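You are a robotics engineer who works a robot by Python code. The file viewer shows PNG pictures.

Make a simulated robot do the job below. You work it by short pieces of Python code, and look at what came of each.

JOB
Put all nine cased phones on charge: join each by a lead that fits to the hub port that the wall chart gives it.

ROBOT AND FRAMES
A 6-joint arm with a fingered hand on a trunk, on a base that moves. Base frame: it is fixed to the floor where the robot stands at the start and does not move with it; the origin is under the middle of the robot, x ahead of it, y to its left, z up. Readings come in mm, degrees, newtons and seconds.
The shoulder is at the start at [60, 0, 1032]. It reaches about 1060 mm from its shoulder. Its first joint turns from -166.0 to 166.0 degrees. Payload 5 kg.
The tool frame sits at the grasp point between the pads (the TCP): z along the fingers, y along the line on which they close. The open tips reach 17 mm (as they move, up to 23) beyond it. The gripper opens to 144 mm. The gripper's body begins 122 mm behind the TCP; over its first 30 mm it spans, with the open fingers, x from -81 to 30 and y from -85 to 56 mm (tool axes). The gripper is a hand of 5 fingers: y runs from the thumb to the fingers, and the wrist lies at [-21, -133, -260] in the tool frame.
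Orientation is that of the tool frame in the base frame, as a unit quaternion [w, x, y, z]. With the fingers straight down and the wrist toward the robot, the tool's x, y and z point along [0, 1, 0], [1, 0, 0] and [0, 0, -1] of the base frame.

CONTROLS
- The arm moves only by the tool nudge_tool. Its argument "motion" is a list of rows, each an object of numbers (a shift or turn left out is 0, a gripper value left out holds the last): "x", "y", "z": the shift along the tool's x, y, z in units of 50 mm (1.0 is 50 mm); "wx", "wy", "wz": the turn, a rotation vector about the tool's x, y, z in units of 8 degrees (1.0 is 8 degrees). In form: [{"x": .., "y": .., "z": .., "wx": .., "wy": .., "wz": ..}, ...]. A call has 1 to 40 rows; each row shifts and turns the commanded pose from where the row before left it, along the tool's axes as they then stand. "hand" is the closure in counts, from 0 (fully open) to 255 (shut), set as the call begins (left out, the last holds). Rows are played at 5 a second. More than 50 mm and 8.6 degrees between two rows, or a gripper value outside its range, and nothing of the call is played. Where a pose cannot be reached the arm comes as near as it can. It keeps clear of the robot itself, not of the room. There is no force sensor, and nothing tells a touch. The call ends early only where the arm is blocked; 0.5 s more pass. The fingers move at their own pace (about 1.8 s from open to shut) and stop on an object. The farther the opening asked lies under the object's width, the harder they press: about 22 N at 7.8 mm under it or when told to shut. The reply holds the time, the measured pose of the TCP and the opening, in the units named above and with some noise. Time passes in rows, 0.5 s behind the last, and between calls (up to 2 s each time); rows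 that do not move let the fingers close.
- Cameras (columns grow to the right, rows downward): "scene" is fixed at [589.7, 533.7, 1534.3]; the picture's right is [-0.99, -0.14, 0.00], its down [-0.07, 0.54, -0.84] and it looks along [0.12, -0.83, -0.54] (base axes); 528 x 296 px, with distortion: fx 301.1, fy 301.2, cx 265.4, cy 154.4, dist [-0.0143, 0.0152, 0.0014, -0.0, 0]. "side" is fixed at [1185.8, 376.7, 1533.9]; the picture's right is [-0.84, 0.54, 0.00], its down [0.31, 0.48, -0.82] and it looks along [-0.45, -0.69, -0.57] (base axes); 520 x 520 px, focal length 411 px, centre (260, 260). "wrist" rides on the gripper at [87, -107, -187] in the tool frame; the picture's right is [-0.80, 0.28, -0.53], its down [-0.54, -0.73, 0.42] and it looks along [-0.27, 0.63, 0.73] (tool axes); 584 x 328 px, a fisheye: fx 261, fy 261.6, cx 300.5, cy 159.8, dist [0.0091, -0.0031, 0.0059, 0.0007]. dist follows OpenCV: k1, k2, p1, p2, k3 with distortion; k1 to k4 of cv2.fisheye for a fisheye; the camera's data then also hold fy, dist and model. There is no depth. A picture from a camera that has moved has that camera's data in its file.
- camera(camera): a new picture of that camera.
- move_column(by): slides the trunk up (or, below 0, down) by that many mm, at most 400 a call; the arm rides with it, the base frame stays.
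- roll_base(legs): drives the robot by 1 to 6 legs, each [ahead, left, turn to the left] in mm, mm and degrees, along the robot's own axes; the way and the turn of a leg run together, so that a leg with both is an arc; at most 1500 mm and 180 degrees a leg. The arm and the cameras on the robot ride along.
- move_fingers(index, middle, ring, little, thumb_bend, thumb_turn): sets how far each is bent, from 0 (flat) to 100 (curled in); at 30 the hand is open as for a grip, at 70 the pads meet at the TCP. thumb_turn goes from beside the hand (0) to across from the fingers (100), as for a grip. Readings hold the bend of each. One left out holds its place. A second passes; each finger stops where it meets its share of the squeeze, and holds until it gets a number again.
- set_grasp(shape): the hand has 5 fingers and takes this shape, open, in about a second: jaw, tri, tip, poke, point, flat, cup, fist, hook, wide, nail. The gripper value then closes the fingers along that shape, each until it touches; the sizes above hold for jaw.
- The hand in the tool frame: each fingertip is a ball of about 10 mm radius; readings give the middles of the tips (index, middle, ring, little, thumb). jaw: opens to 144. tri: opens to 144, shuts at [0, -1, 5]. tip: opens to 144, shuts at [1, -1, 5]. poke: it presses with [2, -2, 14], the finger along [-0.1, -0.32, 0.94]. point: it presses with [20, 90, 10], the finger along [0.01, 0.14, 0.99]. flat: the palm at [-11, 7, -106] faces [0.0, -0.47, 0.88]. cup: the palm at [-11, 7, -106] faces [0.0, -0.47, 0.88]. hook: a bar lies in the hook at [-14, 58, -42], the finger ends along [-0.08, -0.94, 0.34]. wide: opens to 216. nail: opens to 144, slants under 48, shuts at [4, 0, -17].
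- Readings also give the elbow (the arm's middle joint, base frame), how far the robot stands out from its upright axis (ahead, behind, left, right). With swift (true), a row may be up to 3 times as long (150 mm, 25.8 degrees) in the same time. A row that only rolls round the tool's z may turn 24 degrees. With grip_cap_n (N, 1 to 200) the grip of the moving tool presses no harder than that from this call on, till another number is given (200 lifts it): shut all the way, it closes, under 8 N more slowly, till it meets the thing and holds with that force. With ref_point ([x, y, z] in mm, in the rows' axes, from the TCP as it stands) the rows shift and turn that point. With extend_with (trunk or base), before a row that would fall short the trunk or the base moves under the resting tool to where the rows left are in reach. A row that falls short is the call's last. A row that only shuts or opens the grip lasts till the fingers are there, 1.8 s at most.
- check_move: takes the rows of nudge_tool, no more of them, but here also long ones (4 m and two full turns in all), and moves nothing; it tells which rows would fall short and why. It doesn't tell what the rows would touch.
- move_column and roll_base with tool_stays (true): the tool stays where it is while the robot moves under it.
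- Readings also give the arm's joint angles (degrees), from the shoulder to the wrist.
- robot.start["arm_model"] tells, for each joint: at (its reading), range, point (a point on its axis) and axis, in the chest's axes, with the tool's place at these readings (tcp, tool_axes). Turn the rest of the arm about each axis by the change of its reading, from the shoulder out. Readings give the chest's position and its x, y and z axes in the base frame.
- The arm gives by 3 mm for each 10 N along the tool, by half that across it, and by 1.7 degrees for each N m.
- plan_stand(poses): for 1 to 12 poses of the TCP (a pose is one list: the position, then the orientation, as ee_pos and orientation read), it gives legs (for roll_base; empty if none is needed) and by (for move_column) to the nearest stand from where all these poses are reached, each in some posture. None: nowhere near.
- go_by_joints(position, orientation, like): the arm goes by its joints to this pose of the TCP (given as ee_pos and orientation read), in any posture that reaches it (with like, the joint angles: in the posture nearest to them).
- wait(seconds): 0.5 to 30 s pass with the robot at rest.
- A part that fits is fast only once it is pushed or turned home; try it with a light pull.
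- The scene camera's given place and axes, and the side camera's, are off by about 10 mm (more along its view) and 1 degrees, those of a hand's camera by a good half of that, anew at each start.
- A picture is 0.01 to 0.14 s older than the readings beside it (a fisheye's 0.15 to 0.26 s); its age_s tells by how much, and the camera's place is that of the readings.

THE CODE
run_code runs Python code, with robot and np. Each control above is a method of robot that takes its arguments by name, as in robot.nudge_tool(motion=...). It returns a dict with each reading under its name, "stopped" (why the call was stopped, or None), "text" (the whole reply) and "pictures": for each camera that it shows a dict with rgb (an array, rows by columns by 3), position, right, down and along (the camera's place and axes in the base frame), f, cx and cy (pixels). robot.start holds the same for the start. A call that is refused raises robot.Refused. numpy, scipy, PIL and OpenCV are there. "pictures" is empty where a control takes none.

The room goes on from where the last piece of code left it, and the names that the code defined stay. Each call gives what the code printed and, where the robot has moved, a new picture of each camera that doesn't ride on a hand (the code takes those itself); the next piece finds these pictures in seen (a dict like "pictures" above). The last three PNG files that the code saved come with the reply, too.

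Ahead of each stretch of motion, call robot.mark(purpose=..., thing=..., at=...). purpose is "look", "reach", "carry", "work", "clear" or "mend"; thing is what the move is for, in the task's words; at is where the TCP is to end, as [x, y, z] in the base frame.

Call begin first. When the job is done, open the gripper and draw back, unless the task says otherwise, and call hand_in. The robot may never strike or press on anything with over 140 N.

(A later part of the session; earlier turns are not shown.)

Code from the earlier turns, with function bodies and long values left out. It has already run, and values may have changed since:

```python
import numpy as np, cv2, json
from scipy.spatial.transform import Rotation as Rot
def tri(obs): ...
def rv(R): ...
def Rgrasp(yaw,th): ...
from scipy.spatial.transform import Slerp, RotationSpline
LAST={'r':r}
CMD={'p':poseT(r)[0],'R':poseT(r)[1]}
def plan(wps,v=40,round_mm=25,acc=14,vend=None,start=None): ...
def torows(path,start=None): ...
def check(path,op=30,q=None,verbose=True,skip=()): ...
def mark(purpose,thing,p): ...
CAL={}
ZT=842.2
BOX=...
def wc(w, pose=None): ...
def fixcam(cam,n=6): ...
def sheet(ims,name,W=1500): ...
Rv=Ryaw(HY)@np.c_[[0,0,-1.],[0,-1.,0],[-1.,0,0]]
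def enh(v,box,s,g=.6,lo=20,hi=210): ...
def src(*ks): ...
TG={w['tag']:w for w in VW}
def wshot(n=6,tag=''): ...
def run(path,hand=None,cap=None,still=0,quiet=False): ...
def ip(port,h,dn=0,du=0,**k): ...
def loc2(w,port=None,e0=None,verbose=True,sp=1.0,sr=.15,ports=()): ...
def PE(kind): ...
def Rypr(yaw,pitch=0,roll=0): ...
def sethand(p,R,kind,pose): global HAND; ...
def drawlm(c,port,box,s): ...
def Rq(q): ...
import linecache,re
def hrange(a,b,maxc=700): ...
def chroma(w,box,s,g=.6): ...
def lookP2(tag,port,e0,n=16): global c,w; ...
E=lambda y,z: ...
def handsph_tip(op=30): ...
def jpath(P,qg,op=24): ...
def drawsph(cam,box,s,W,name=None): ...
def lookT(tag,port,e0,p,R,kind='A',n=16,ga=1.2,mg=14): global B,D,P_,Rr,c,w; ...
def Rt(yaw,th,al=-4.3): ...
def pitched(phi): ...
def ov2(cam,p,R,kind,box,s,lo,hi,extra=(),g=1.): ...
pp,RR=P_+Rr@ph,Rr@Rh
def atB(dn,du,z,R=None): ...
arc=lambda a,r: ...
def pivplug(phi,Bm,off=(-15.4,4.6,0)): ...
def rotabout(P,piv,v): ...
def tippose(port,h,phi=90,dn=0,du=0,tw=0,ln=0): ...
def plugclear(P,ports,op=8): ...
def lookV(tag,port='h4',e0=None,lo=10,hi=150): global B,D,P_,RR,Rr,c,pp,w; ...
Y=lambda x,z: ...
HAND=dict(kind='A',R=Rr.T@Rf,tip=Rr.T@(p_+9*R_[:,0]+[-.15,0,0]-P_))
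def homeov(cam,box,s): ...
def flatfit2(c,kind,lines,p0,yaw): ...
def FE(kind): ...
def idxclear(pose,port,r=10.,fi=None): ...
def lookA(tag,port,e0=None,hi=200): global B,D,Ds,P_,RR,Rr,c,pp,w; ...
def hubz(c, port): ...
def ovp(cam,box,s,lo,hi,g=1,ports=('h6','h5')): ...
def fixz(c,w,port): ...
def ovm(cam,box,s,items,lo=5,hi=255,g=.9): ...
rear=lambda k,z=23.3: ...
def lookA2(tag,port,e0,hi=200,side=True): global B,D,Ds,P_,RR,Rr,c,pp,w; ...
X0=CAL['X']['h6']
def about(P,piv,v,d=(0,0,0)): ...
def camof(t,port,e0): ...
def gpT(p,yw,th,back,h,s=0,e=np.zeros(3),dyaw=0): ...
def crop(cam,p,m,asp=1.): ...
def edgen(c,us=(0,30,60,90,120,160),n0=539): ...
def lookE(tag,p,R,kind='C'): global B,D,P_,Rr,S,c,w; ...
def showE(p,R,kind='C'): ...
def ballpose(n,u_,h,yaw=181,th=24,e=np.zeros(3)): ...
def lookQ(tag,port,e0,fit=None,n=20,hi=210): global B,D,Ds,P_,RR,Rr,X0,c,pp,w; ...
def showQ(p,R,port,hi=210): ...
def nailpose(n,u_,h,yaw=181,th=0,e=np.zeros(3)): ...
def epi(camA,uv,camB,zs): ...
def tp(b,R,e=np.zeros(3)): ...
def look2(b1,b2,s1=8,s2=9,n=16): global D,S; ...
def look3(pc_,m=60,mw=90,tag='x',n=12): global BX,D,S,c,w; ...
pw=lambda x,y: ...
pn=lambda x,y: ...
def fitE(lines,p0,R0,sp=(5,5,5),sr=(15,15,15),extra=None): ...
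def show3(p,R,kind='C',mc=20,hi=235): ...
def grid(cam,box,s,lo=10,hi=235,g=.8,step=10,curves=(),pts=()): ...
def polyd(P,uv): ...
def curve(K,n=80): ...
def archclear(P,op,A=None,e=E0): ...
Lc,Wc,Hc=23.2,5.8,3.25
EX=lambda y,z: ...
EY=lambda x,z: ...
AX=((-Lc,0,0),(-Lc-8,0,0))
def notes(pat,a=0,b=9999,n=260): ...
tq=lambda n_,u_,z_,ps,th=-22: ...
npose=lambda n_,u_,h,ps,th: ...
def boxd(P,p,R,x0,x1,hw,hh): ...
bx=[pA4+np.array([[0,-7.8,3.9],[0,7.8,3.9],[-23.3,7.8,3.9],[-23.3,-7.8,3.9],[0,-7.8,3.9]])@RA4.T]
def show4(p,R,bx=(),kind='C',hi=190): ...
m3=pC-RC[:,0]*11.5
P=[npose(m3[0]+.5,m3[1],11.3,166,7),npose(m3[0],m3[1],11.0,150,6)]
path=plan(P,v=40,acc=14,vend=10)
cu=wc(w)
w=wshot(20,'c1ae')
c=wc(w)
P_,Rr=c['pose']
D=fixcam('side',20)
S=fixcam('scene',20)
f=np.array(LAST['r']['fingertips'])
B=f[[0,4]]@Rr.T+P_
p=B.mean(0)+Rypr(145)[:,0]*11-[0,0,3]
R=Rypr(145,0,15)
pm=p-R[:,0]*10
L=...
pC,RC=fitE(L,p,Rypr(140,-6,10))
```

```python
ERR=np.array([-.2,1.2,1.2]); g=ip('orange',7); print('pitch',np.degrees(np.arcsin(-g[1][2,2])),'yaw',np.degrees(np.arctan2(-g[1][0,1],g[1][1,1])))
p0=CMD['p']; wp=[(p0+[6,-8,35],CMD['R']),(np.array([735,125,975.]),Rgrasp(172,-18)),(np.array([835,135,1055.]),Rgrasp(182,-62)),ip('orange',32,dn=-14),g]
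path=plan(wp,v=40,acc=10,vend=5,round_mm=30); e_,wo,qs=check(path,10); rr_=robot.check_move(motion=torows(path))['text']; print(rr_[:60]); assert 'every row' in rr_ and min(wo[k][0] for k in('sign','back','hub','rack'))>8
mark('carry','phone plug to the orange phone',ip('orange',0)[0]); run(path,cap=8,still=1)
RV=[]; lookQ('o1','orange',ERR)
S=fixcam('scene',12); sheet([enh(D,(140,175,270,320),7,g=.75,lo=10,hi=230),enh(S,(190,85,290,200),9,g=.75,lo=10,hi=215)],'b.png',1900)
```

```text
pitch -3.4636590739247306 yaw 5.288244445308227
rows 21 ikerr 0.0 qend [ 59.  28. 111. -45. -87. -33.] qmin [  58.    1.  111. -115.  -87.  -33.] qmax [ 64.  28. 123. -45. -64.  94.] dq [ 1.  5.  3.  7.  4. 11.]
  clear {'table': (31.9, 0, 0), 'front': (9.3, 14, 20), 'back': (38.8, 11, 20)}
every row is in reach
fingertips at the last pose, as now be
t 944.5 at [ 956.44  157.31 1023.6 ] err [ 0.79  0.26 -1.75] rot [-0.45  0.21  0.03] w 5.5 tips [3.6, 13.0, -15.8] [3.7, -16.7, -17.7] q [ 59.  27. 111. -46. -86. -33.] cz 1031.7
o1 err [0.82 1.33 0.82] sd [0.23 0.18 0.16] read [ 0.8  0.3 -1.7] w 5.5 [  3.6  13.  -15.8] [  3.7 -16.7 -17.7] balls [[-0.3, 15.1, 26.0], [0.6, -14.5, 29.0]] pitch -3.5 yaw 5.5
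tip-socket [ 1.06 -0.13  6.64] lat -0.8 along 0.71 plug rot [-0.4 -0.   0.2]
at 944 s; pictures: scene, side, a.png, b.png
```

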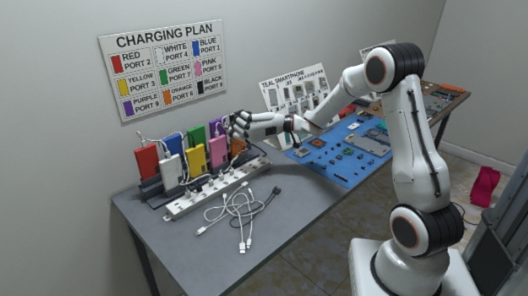

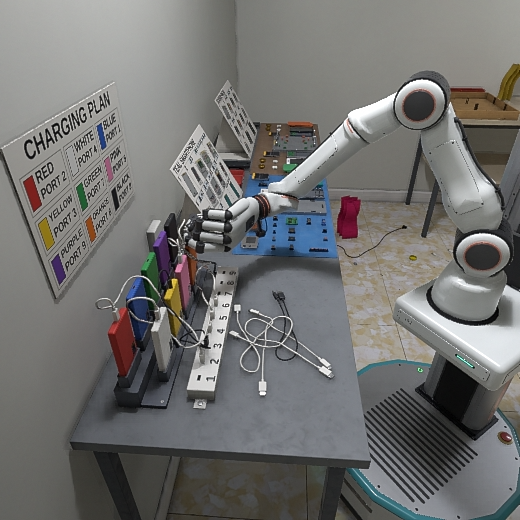

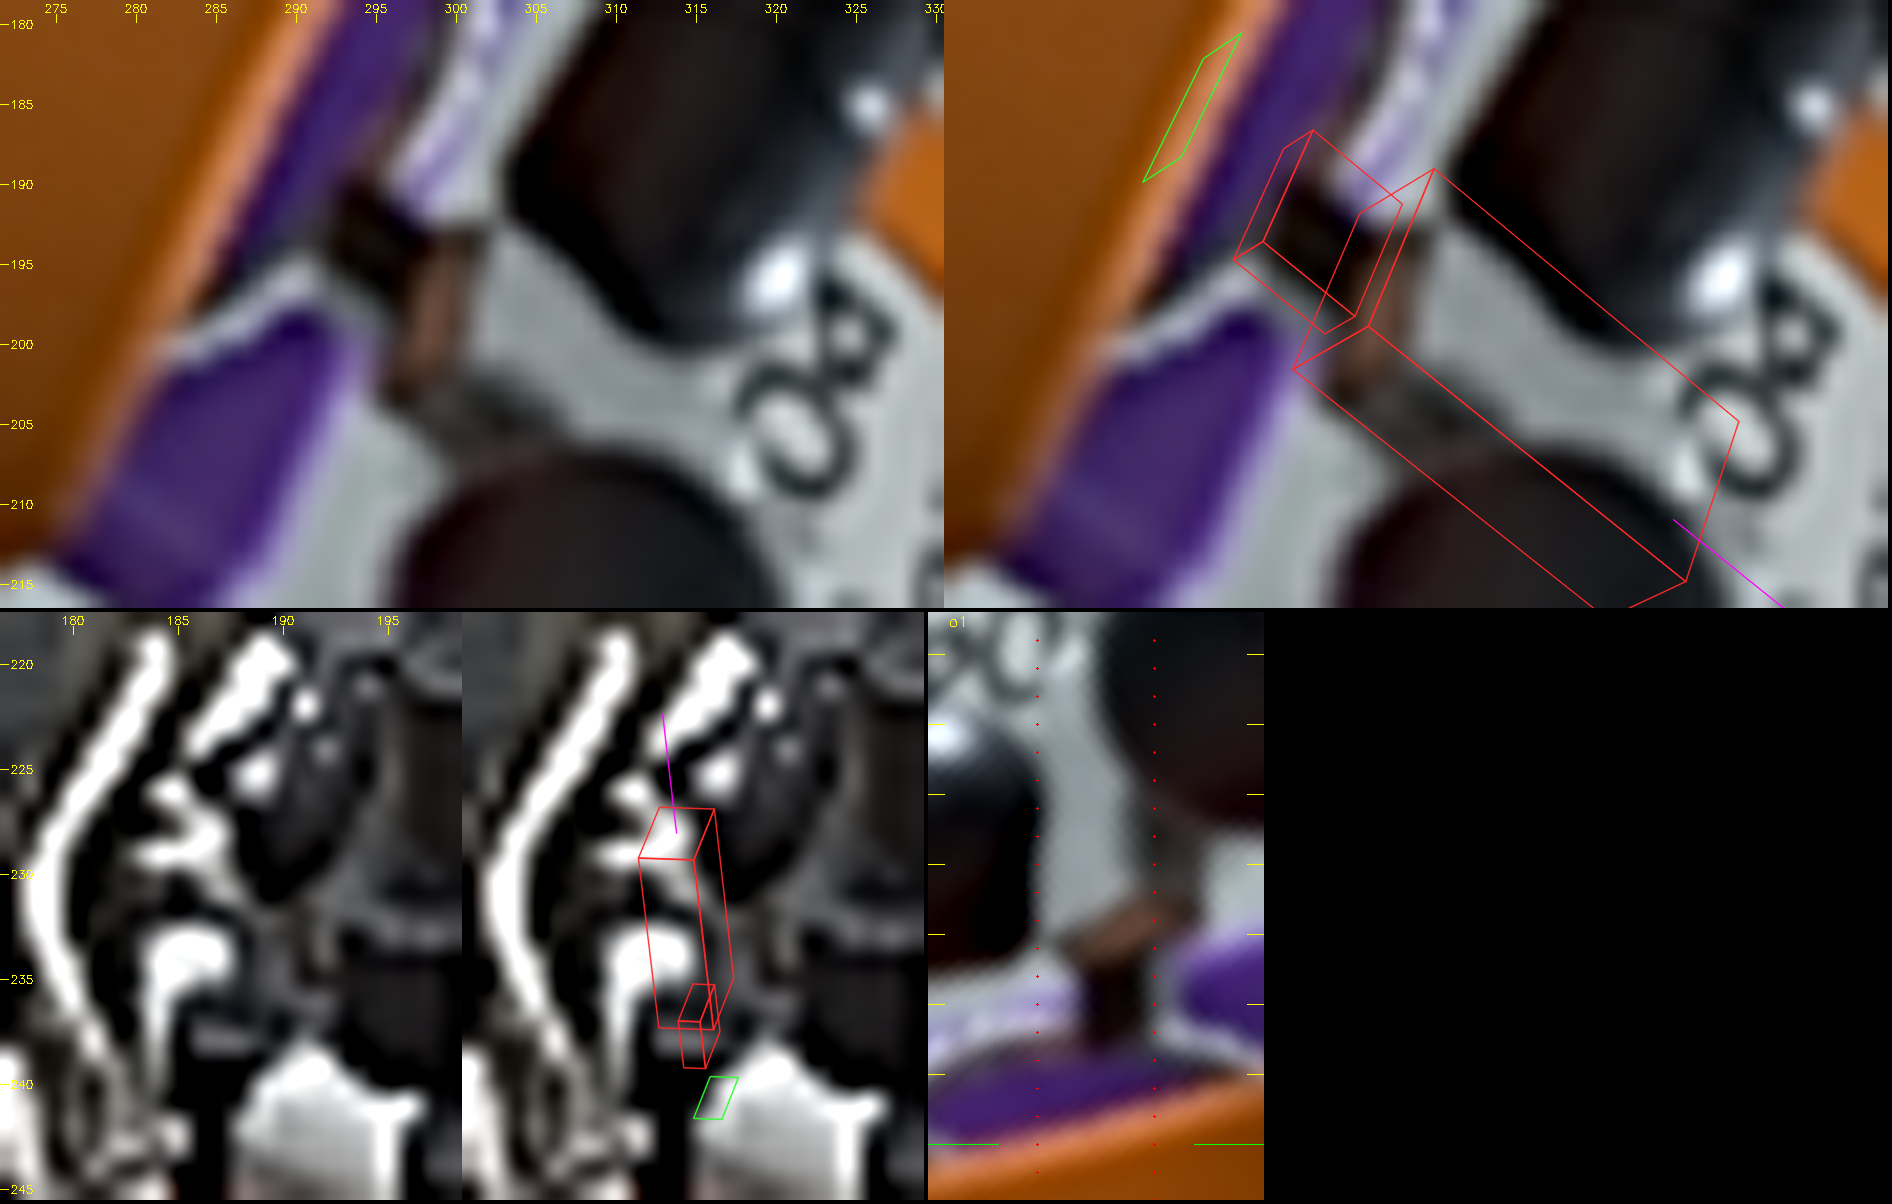

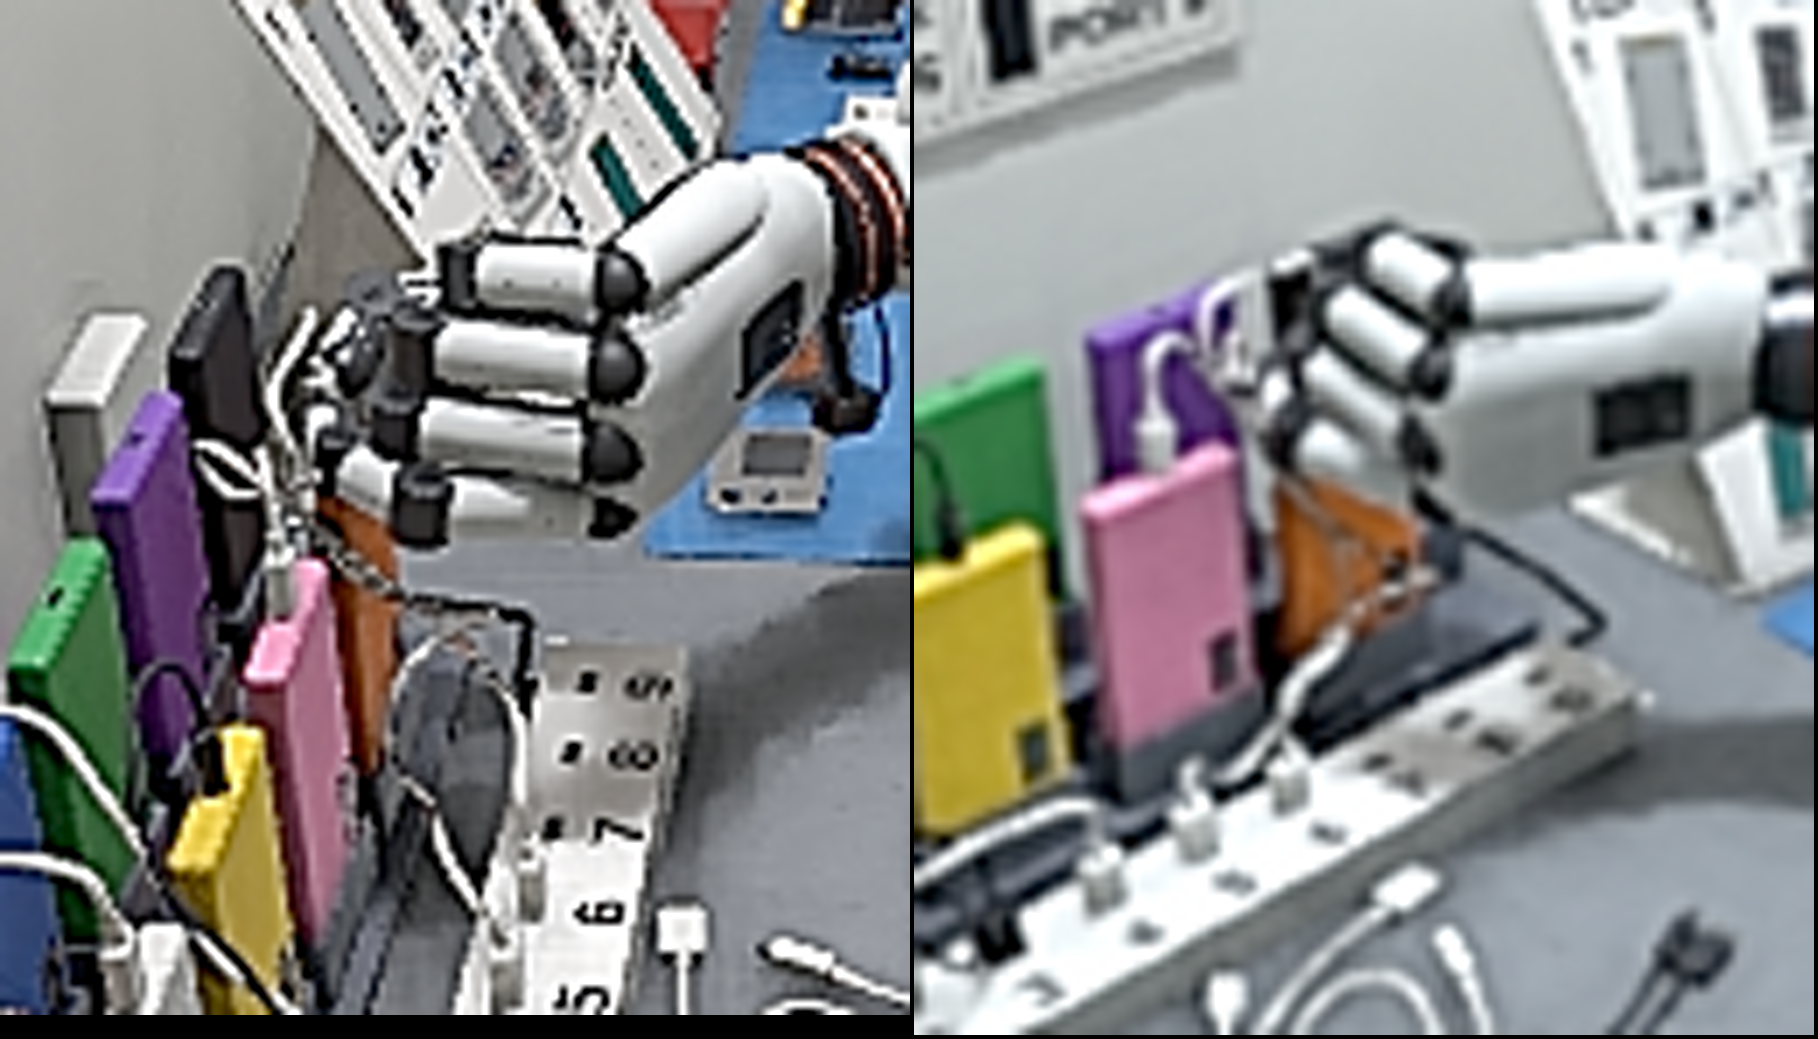

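```python
pc=PE('C'); print({k:np.round(v,1).tolist() for k,v in pc.items()})
L=[(c,*EY(-.2,Hc-.3),(302,193.5),.4),(c,*EY(-.2,Hc-.3),(300.6,200),.4),(c,*EX(-Wc+.4,Hc-.4),(304,193.2),.6),(c,*EX(Wc-.4,-Hc+.4),(296.5,204.8),.4),(c,*EX(Wc-.4,-Hc+.4),(299.5,207.5),.5),(c,*EX(Wc-.6,Hc-.5),(302,201.6),.5),(c,*EX(Wc-.6,Hc-.5),(307,205.2),.6),
   (c,(0,Wc-.3,-Hc),(0,Wc-.3,Hc),(298,203),.5),(c,*EY(-.2,-Hc+.4),(295.8,201),.5),(c,*EY(-.2,-Hc+.4),(298.6,193.3),.6),
   (c,*EX(-3.5,.9),(295,190.3),.4),(c,*EX(-3.5,.9),(298,192.8),.4),(c,*EX(3.5,-.9),(292,196),.4),(c,*EX(3.5,-.9),(295,198.5),.4),(c,(6.5,-4,0),(6.5,4,0),(292,191.8),.6),
   (D,*AX,(184.6,226),.4),(D,(-Lc,-4,0),(-Lc,4,0),(185.5,228.3),.8),(D,(-Lc,0,-3),(-Lc,0,3),(185.5,228.5),.8)]
R0=Rot.from_rotvec(np.radians([0,0,-22])).as_matrix()@RR
p_,R_=fitE(L,pp,R0,sp=(2,2,2),sr=(6,8,10)); print('tip',(p_+6.5*R_[:,0]-X0).round(1),'rot',np.degrees(rv(R_@Rv.T)).round(1),'balls',((B-p_)@R_).round(1)); showQ(p_,R_,'orange')
for nm,a,b in [('sign bottom',(231.5,251),(283,151)),('sign top',(169.5,164),(259,83.5))]:
    X,res=tri([(D,a),(S,b)]); print(nm,X.round(0),np.round(res,1).tolist())
```

```text
{'bl': [[-23.2, -5.8, -3.4], [0.0, -5.8, -3.4]], 'fl': [[-23.2, -5.8, 3.2], [0.0, -5.8, 3.2]], 'fr': [[-23.2, -5.8, 3.2], [-23.2, 5.8, 3.2]], 'rb': [[-23.2, -5.8, 3.2], [-23.2, -5.8, -3.2]], 'far': [[-23.2, -5.5, 2.8], [0.0, -5.5, 2.8]], 'near': [[-23.2, 5.5, -2.8], [0.0, 5.5, -2.8]], 'mfar': [[0.0, -4.0, 0.6], [6.5, -4.0, 0.6]], 'mnear': [[0.0, 4.0, -0.6], [6.5, 4.0, -0.6]], 'jn': [[0.0, -4.2, 1.3], [0.0, 4.2, 1.3]], 'sf': [[0.0, -5.8, 3.2], [0.0, 5.8, 3.2]], 'te': [[6.5, -4.2, -1.3], [6.5, 4.2, -1.3]], 'ax': [[-40, 0, 0], [0, 0, 0]]}
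v [ 0.9 -0.5  2.1 -2.4  5.9 10.2] sd [1.2 1.1 0.7 2.7 2.9 3.1] res [-0.5  0.3 -0.8  1.   1.1 -0.3 -1.1  1.8  0.6 -1.8  0.4  0.2 -0.5 -0.6  2.7 -0.8  0.8  1.3]
p [942.1 153.5 167.3] ypr [-149.4   83.4   42.6]
tip [ 1.3 -1.   8.8] rot [ -3.9   5.3 -11.6] balls [[-11.4 -14.1   6.4]
 [-12.7  14.9  -0.4]]
sign bottom [859. -19. 854.] [[-0.1, -0.5], [-0.1, 0.3]]
sign top [1019.  -38. 1109.] [[0.5, 2.9], [0.3, -2.0]]
at 944 s; pictures: a.png
```

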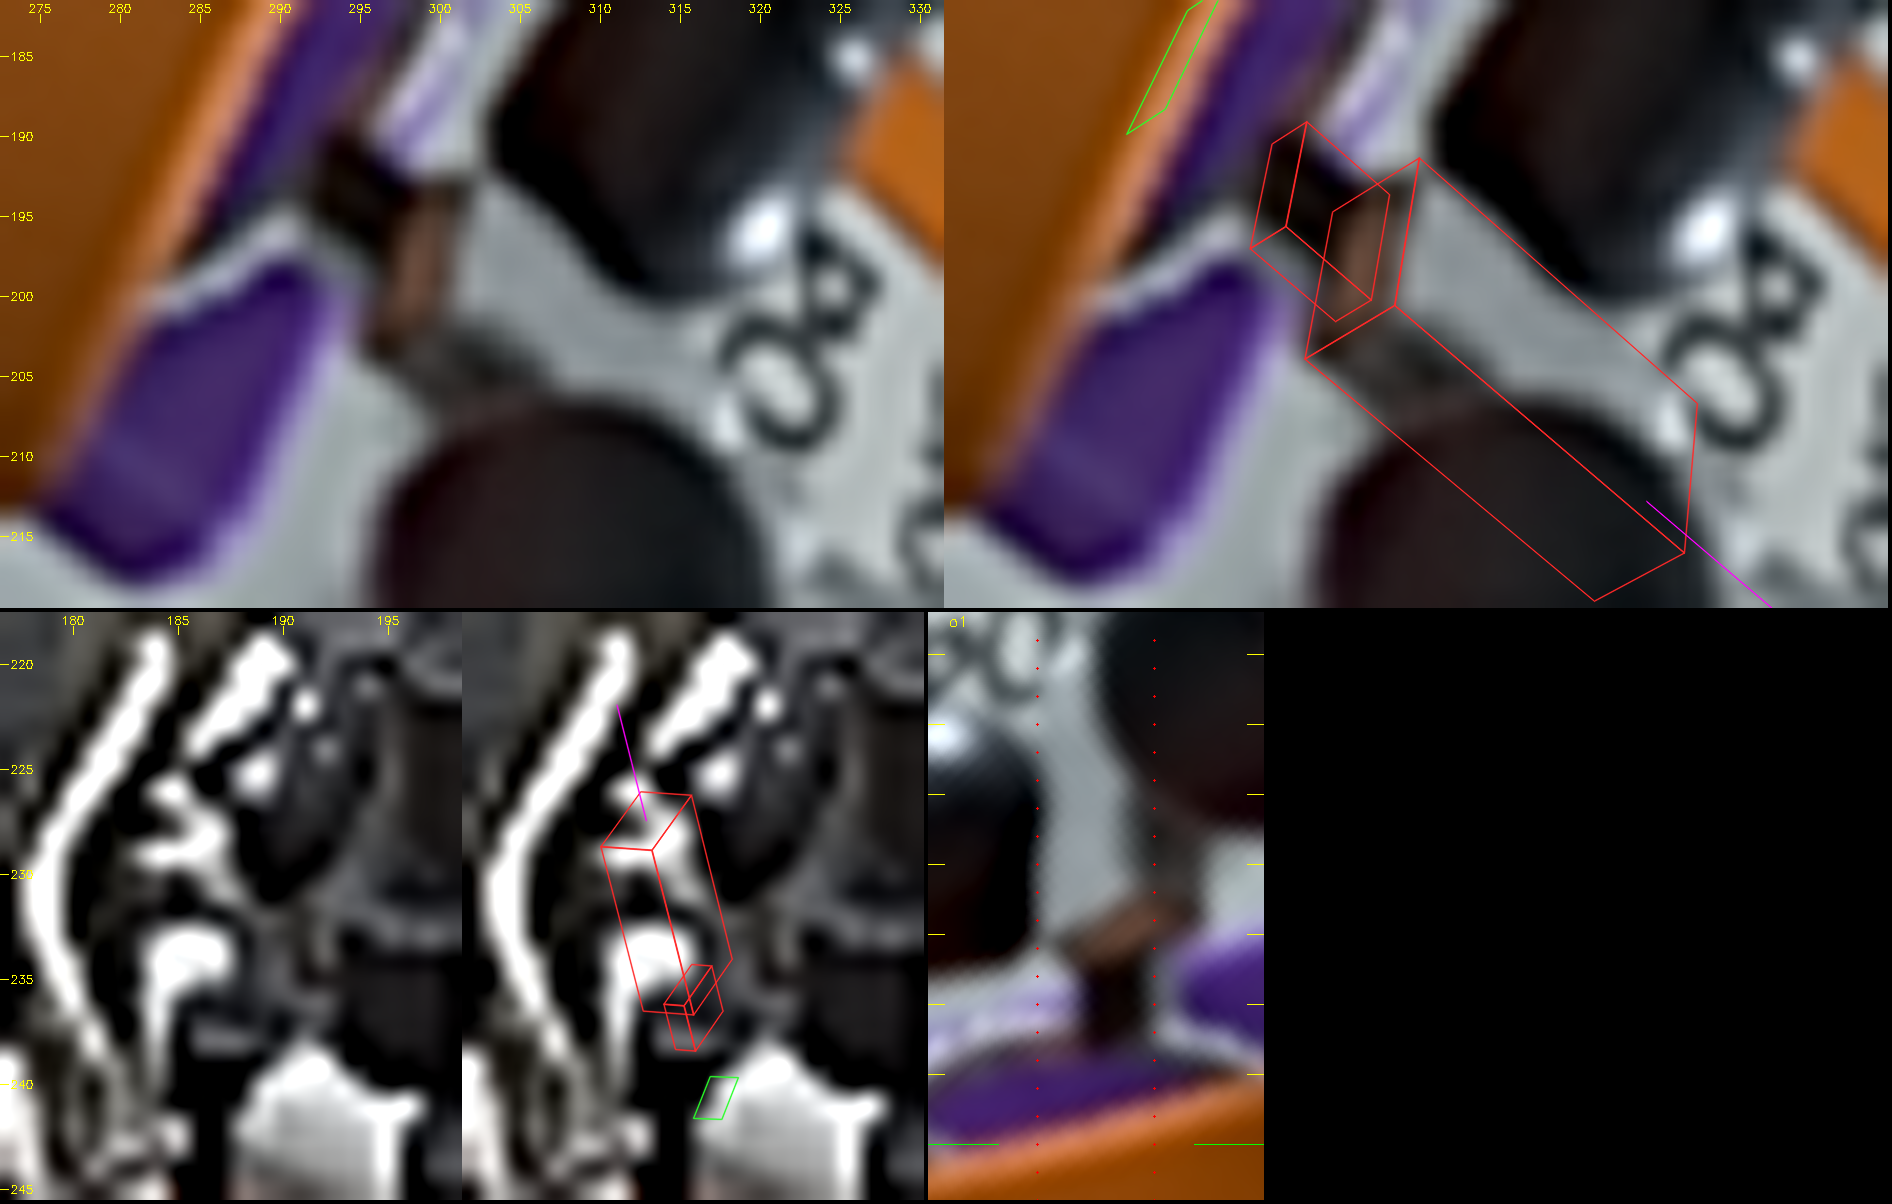

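```python
R_=Rot.from_rotvec(np.radians([0,0,-4])).as_matrix()@R_; sethand(p_,R_,'C',c['pose']); ERR=np.array([.7,1.3,.9])
BOX['sign']=([890,-330,ZT],[1085,-13,1100])
g=ip('orange',3.5,tw=3); print('pitch',np.degrees(np.arcsin(-g[1][2,2])),'yaw',np.degrees(np.arctan2(-g[1][0,1],g[1][1,1])))
def tippath(g,fs=(.15,.4,.65,.88,1)):
    T0=CMD['p']+CMD['R']@HAND['tip']; T1=g[0]+g[1]@HAND['tip']; sl=Slerp([0,1],Rot.from_matrix([CMD['R'],g[1]])); out=[]
    for f_ in fs: R=sl(f_).as_matrix(); out.append((T0*(1-f_)+T1*f_-R@HAND['tip'],R))
    return out
path=tippath(g); _,wo,_=check(path,10); run(path,still=1,quiet=True); lookQ('o2','orange',ERR)
```

```text
tip [ 22.42  -1.17 -16.87] rot [ 21.4 -30.    1.7] pinch [  6.7  -2.2 -14.2]
pitch -9.60683449440146 yaw 23.524259382318032
rows 5 ikerr 0.0 qend [  63.   41.   94.  -48. -112.  -18.] qmin [  60.   29.   94.  -48. -112.  -31.] qmax [ 63.  41. 109. -46. -91. -18.] dq [1. 3. 4. 1. 6. 4.]
  clear {'table': (38.5, 77, 4), 'front': (1.6, 14, 4), 'back': (31.4, 14, 4), 'sign': (29.0, 76, 4)}
o2 err [1.47 0.72 1.63] sd [0.19 0.21 0.18] read [ 1.9 -0.1  1.1] w 5.1 [  3.6  13.  -15.8] [  3.7 -16.7 -17.7] balls [[-7.4, 12.5, 22.0], [3.0, -15.3, 23.7]] pitch -9.3 yaw 23.9
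tip-socket [ 0.72 -0.8   4.32] lat -1.02 along -0.36 plug rot [-0.4  0.2  3.4]
at 947 s; pictures: scene, side, a.png
```

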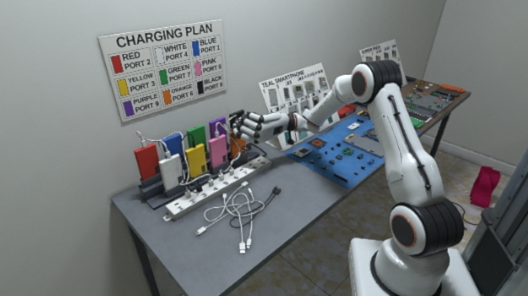

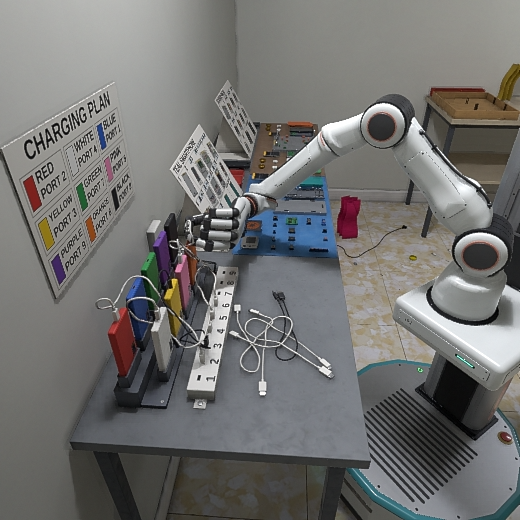

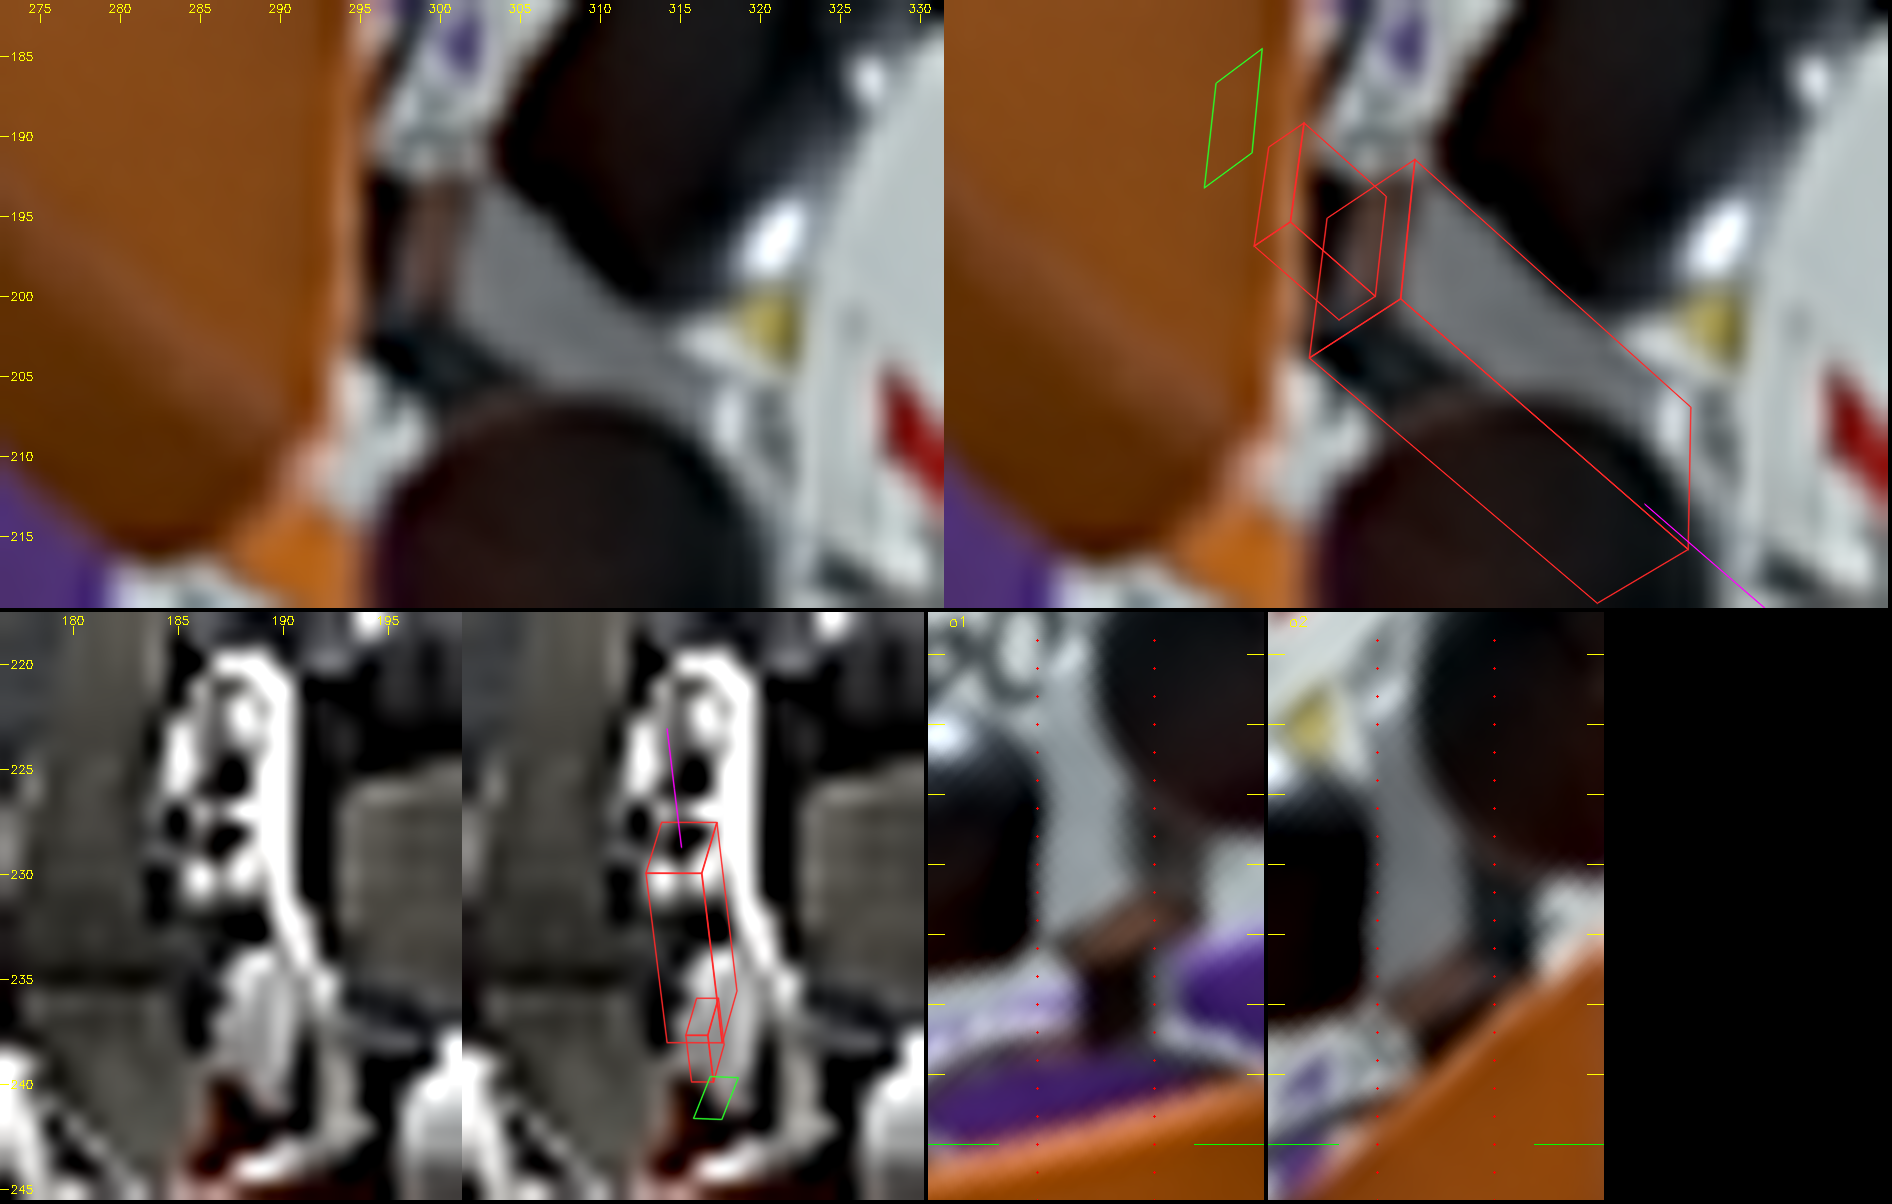

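```python
ERR=np.array([1.4,.8,1.5]); HAND['tip']=HAND['tip']+Rr.T@np.array([.35,.2,.15]); wA=w; cA=c; DA=D
seq=[(1.2,1),(.2,1),(-.6,4),(-1.2,-2),(-1.7,3),(-2.1,-2),(-2.4,1)]
run([ip('orange',h,tw=tw) for h,tw in seq],still=1,quiet=True,cap=10); lookQ('o3','orange',ERR)
def cmpw(tags,box=(288,180,332,222),s=14,hi=210): return [grid(wc(TG[t]),box,s,hi=hi,step=5) for t in tags]
sheet(cmpw(['o1','o2','o3']),'b.png',1960)
```

```text
o3 err [0.39 1.18 3.71] sd [0.2  0.21 0.16] read [1.3 0.8 0.8] w 5.0 [  3.6  13.  -15.8] [  2.5 -14.8 -19.4] balls [[-9.0, 13.7, 17.4], [-2.3, -13.4, 19.9]] pitch -9.4 yaw 21.6
tip-socket [-1.03  0.16 -0.12] lat 0.96 along -0.41 plug rot [-0.5  0.1  1.1]
at 949 s; pictures: scene, side, a.png, b.png
```

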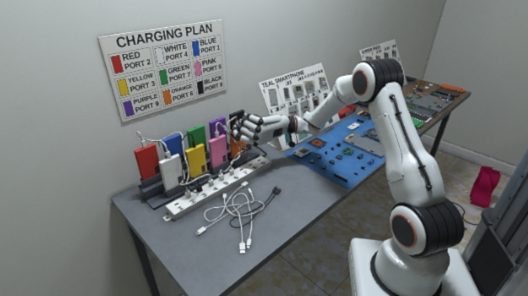

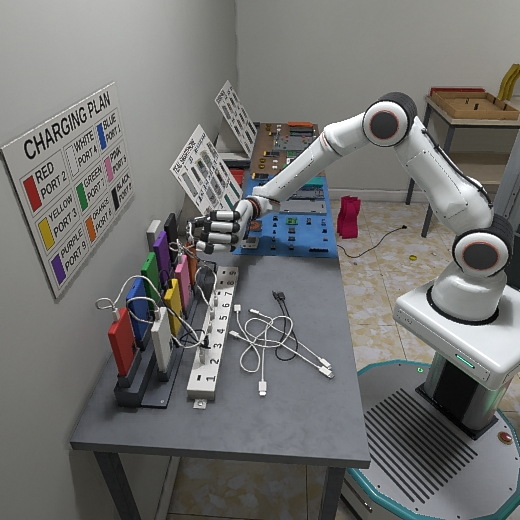

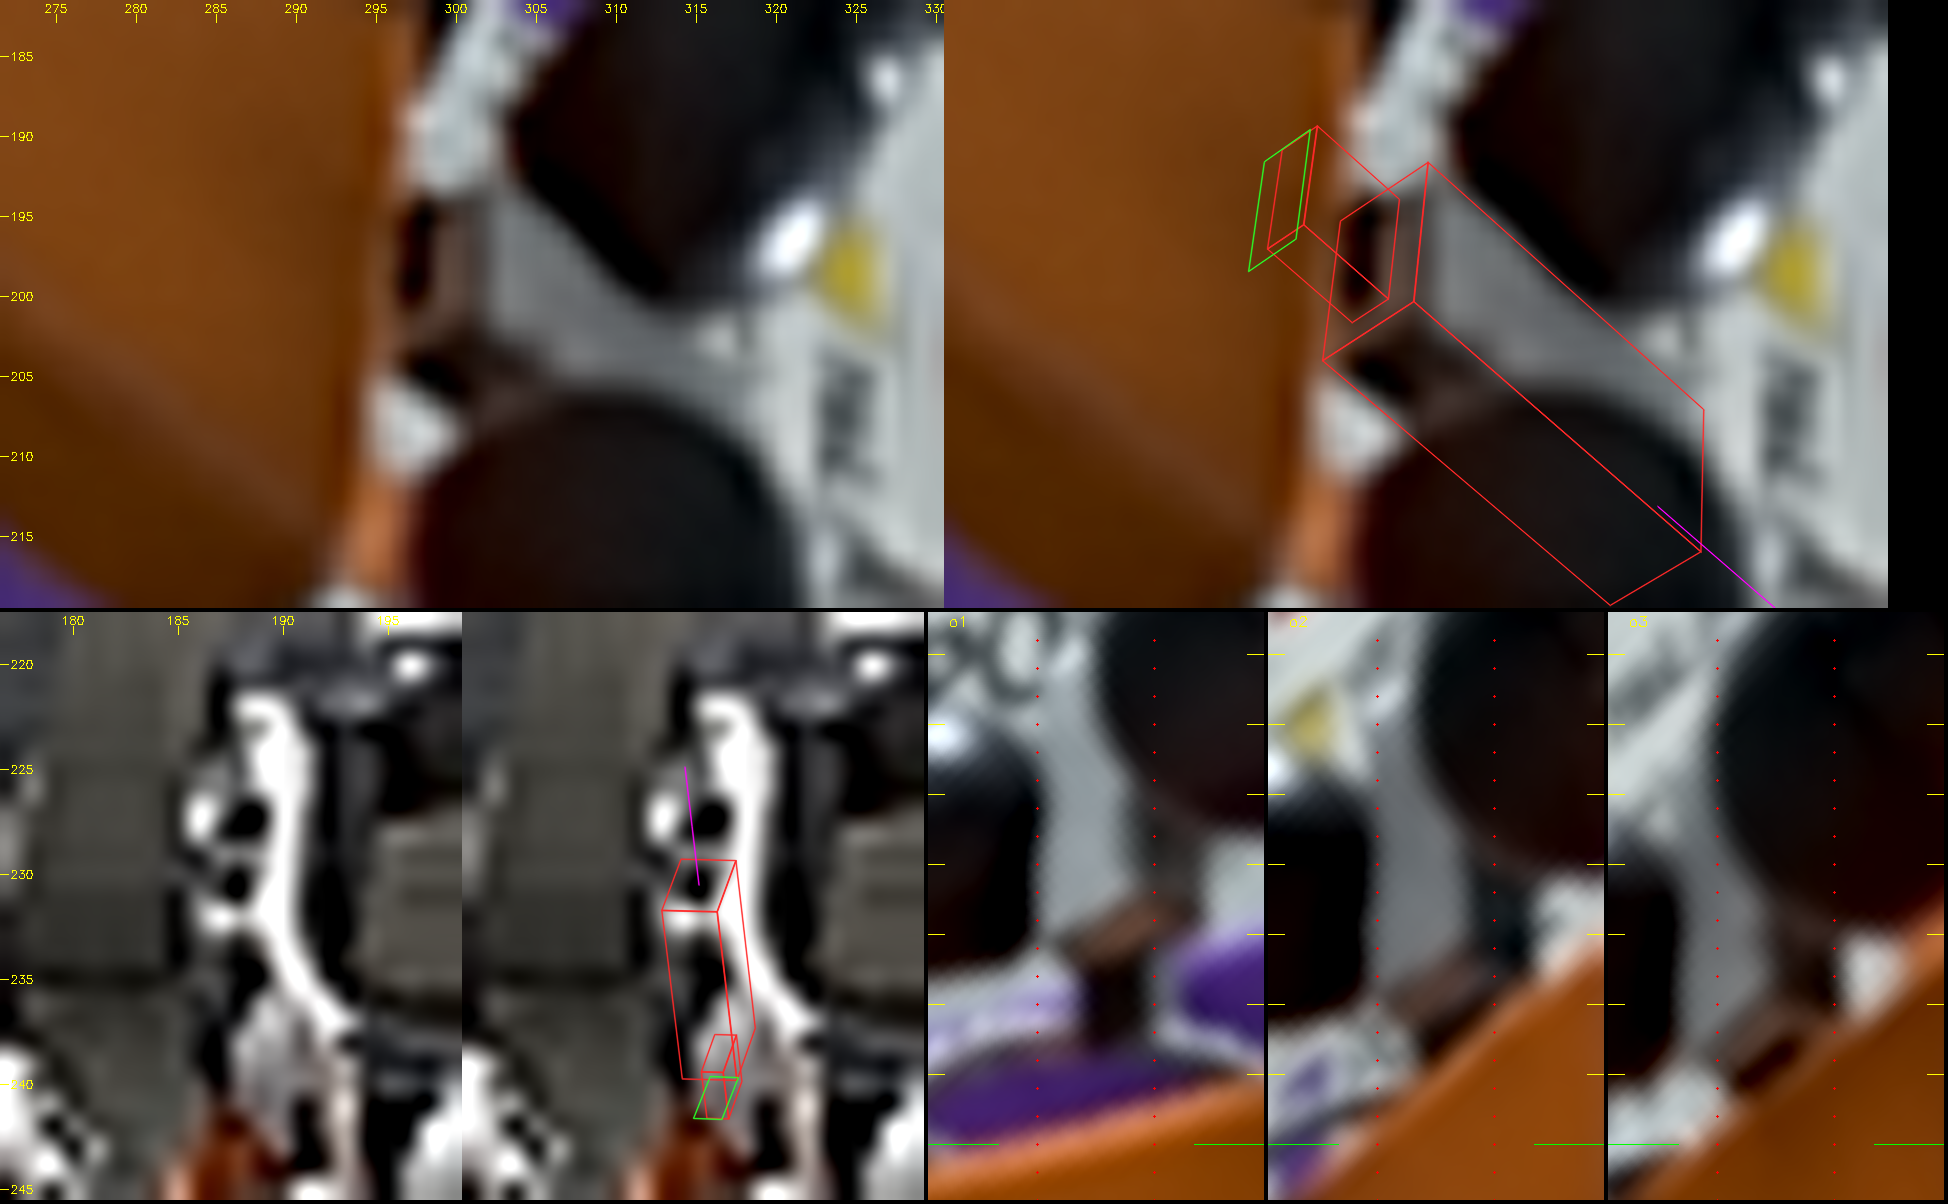

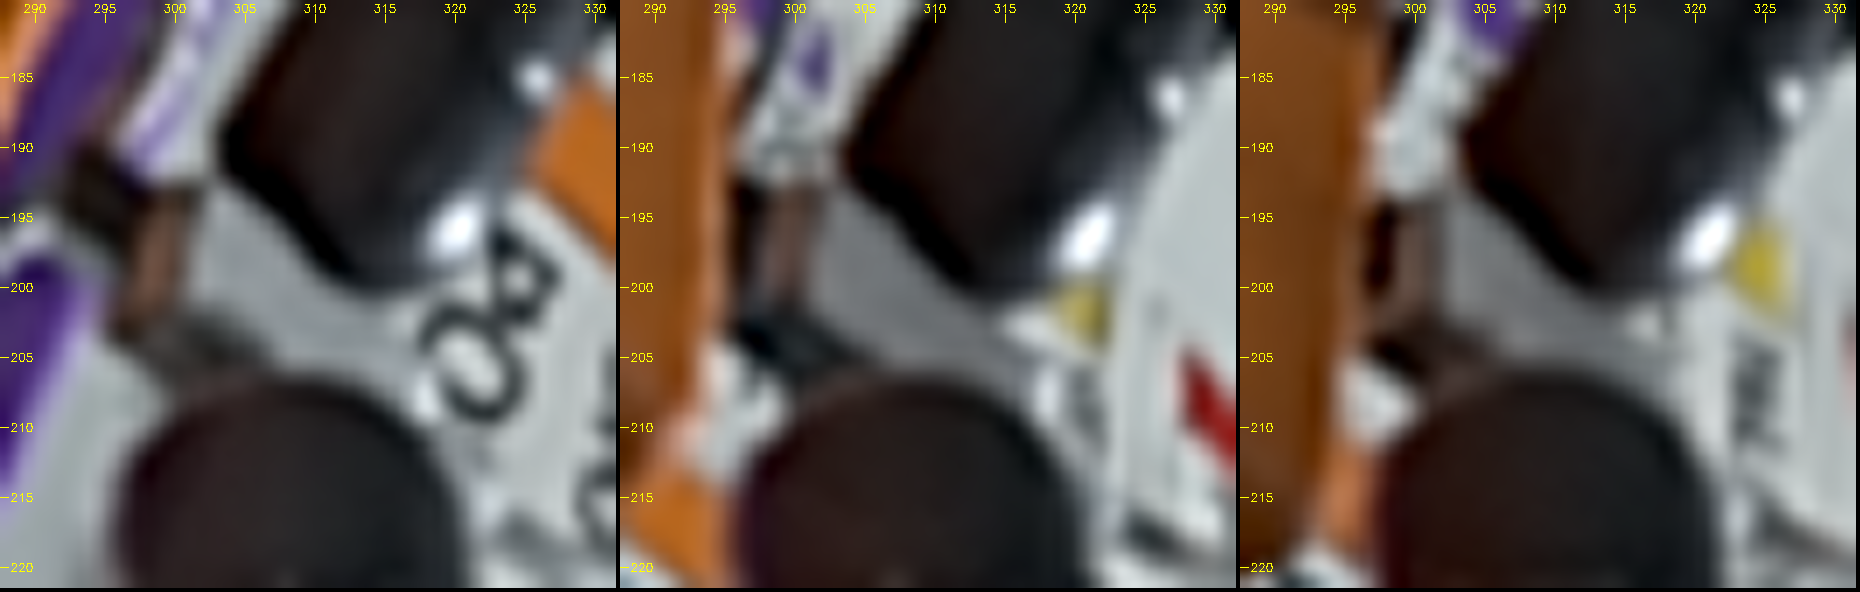

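```python
def meas(port,tag='m',n=10,e0=None):
    global w,c
    w=wshot(n,tag); c=loc2(w,port,e0=np.array(ERR if e0 is None else e0,float),verbose=False); P,R=c['pose']; o=P+R@HAND['tip']-CAL['X'][port]; return o,c['err']
los=np.array([.57,.82]); base=np.array([.3,-.25]); z0=None
for i,(s,tw) in enumerate([(0,1),(.7,4),(1.4,-1),(2.1,3)]):
    d=base+los*s; run([ip('orange',-1.2,dn=d[0],du=d[1],tw=tw+3),ip('orange',-1.2,dn=d[0],du=d[1],tw=tw)],still=0,quiet=True)
    o,er=meas('orange','os%d'%i,e0=ERR+[0,0,1]); print(s,'tip',o.round(2),'err',er.round(2))
    if z0 is None: z0=o[2]
    elif o[2]<z0-.6: print('dropped'); break
lookQ('o4','orange',er)
```

```text
0 tip [-0.73 -0.04  0.22] err [0.48 1.21 2.82]
0.7 tip [-0.3   0.25  0.13] err [0.46 0.98 2.73]
1.4 tip [-0.38  1.42  0.11] err [0.05 1.56 2.68]
2.1 tip [0.44 1.48 0.22] err [0.38 1.09 2.81]
o4 err [0.3  1.04 2.85] sd [0.18 0.21 0.17] read [ 0.7  0.  -0.1] w 4.7 [  4.2  12.3 -15.3] [  2.6 -15.1 -16.2] balls [[-7.3, 14.1, 17.3], [2.8, -11.2, 20.7]] pitch -9.2 yaw 24.1
tip-socket [0.37 1.43 0.25] lat 0.37 along 1.42 plug rot [-0.4  0.3  3.5]
at 953 s; pictures: scene, side, a.png
```

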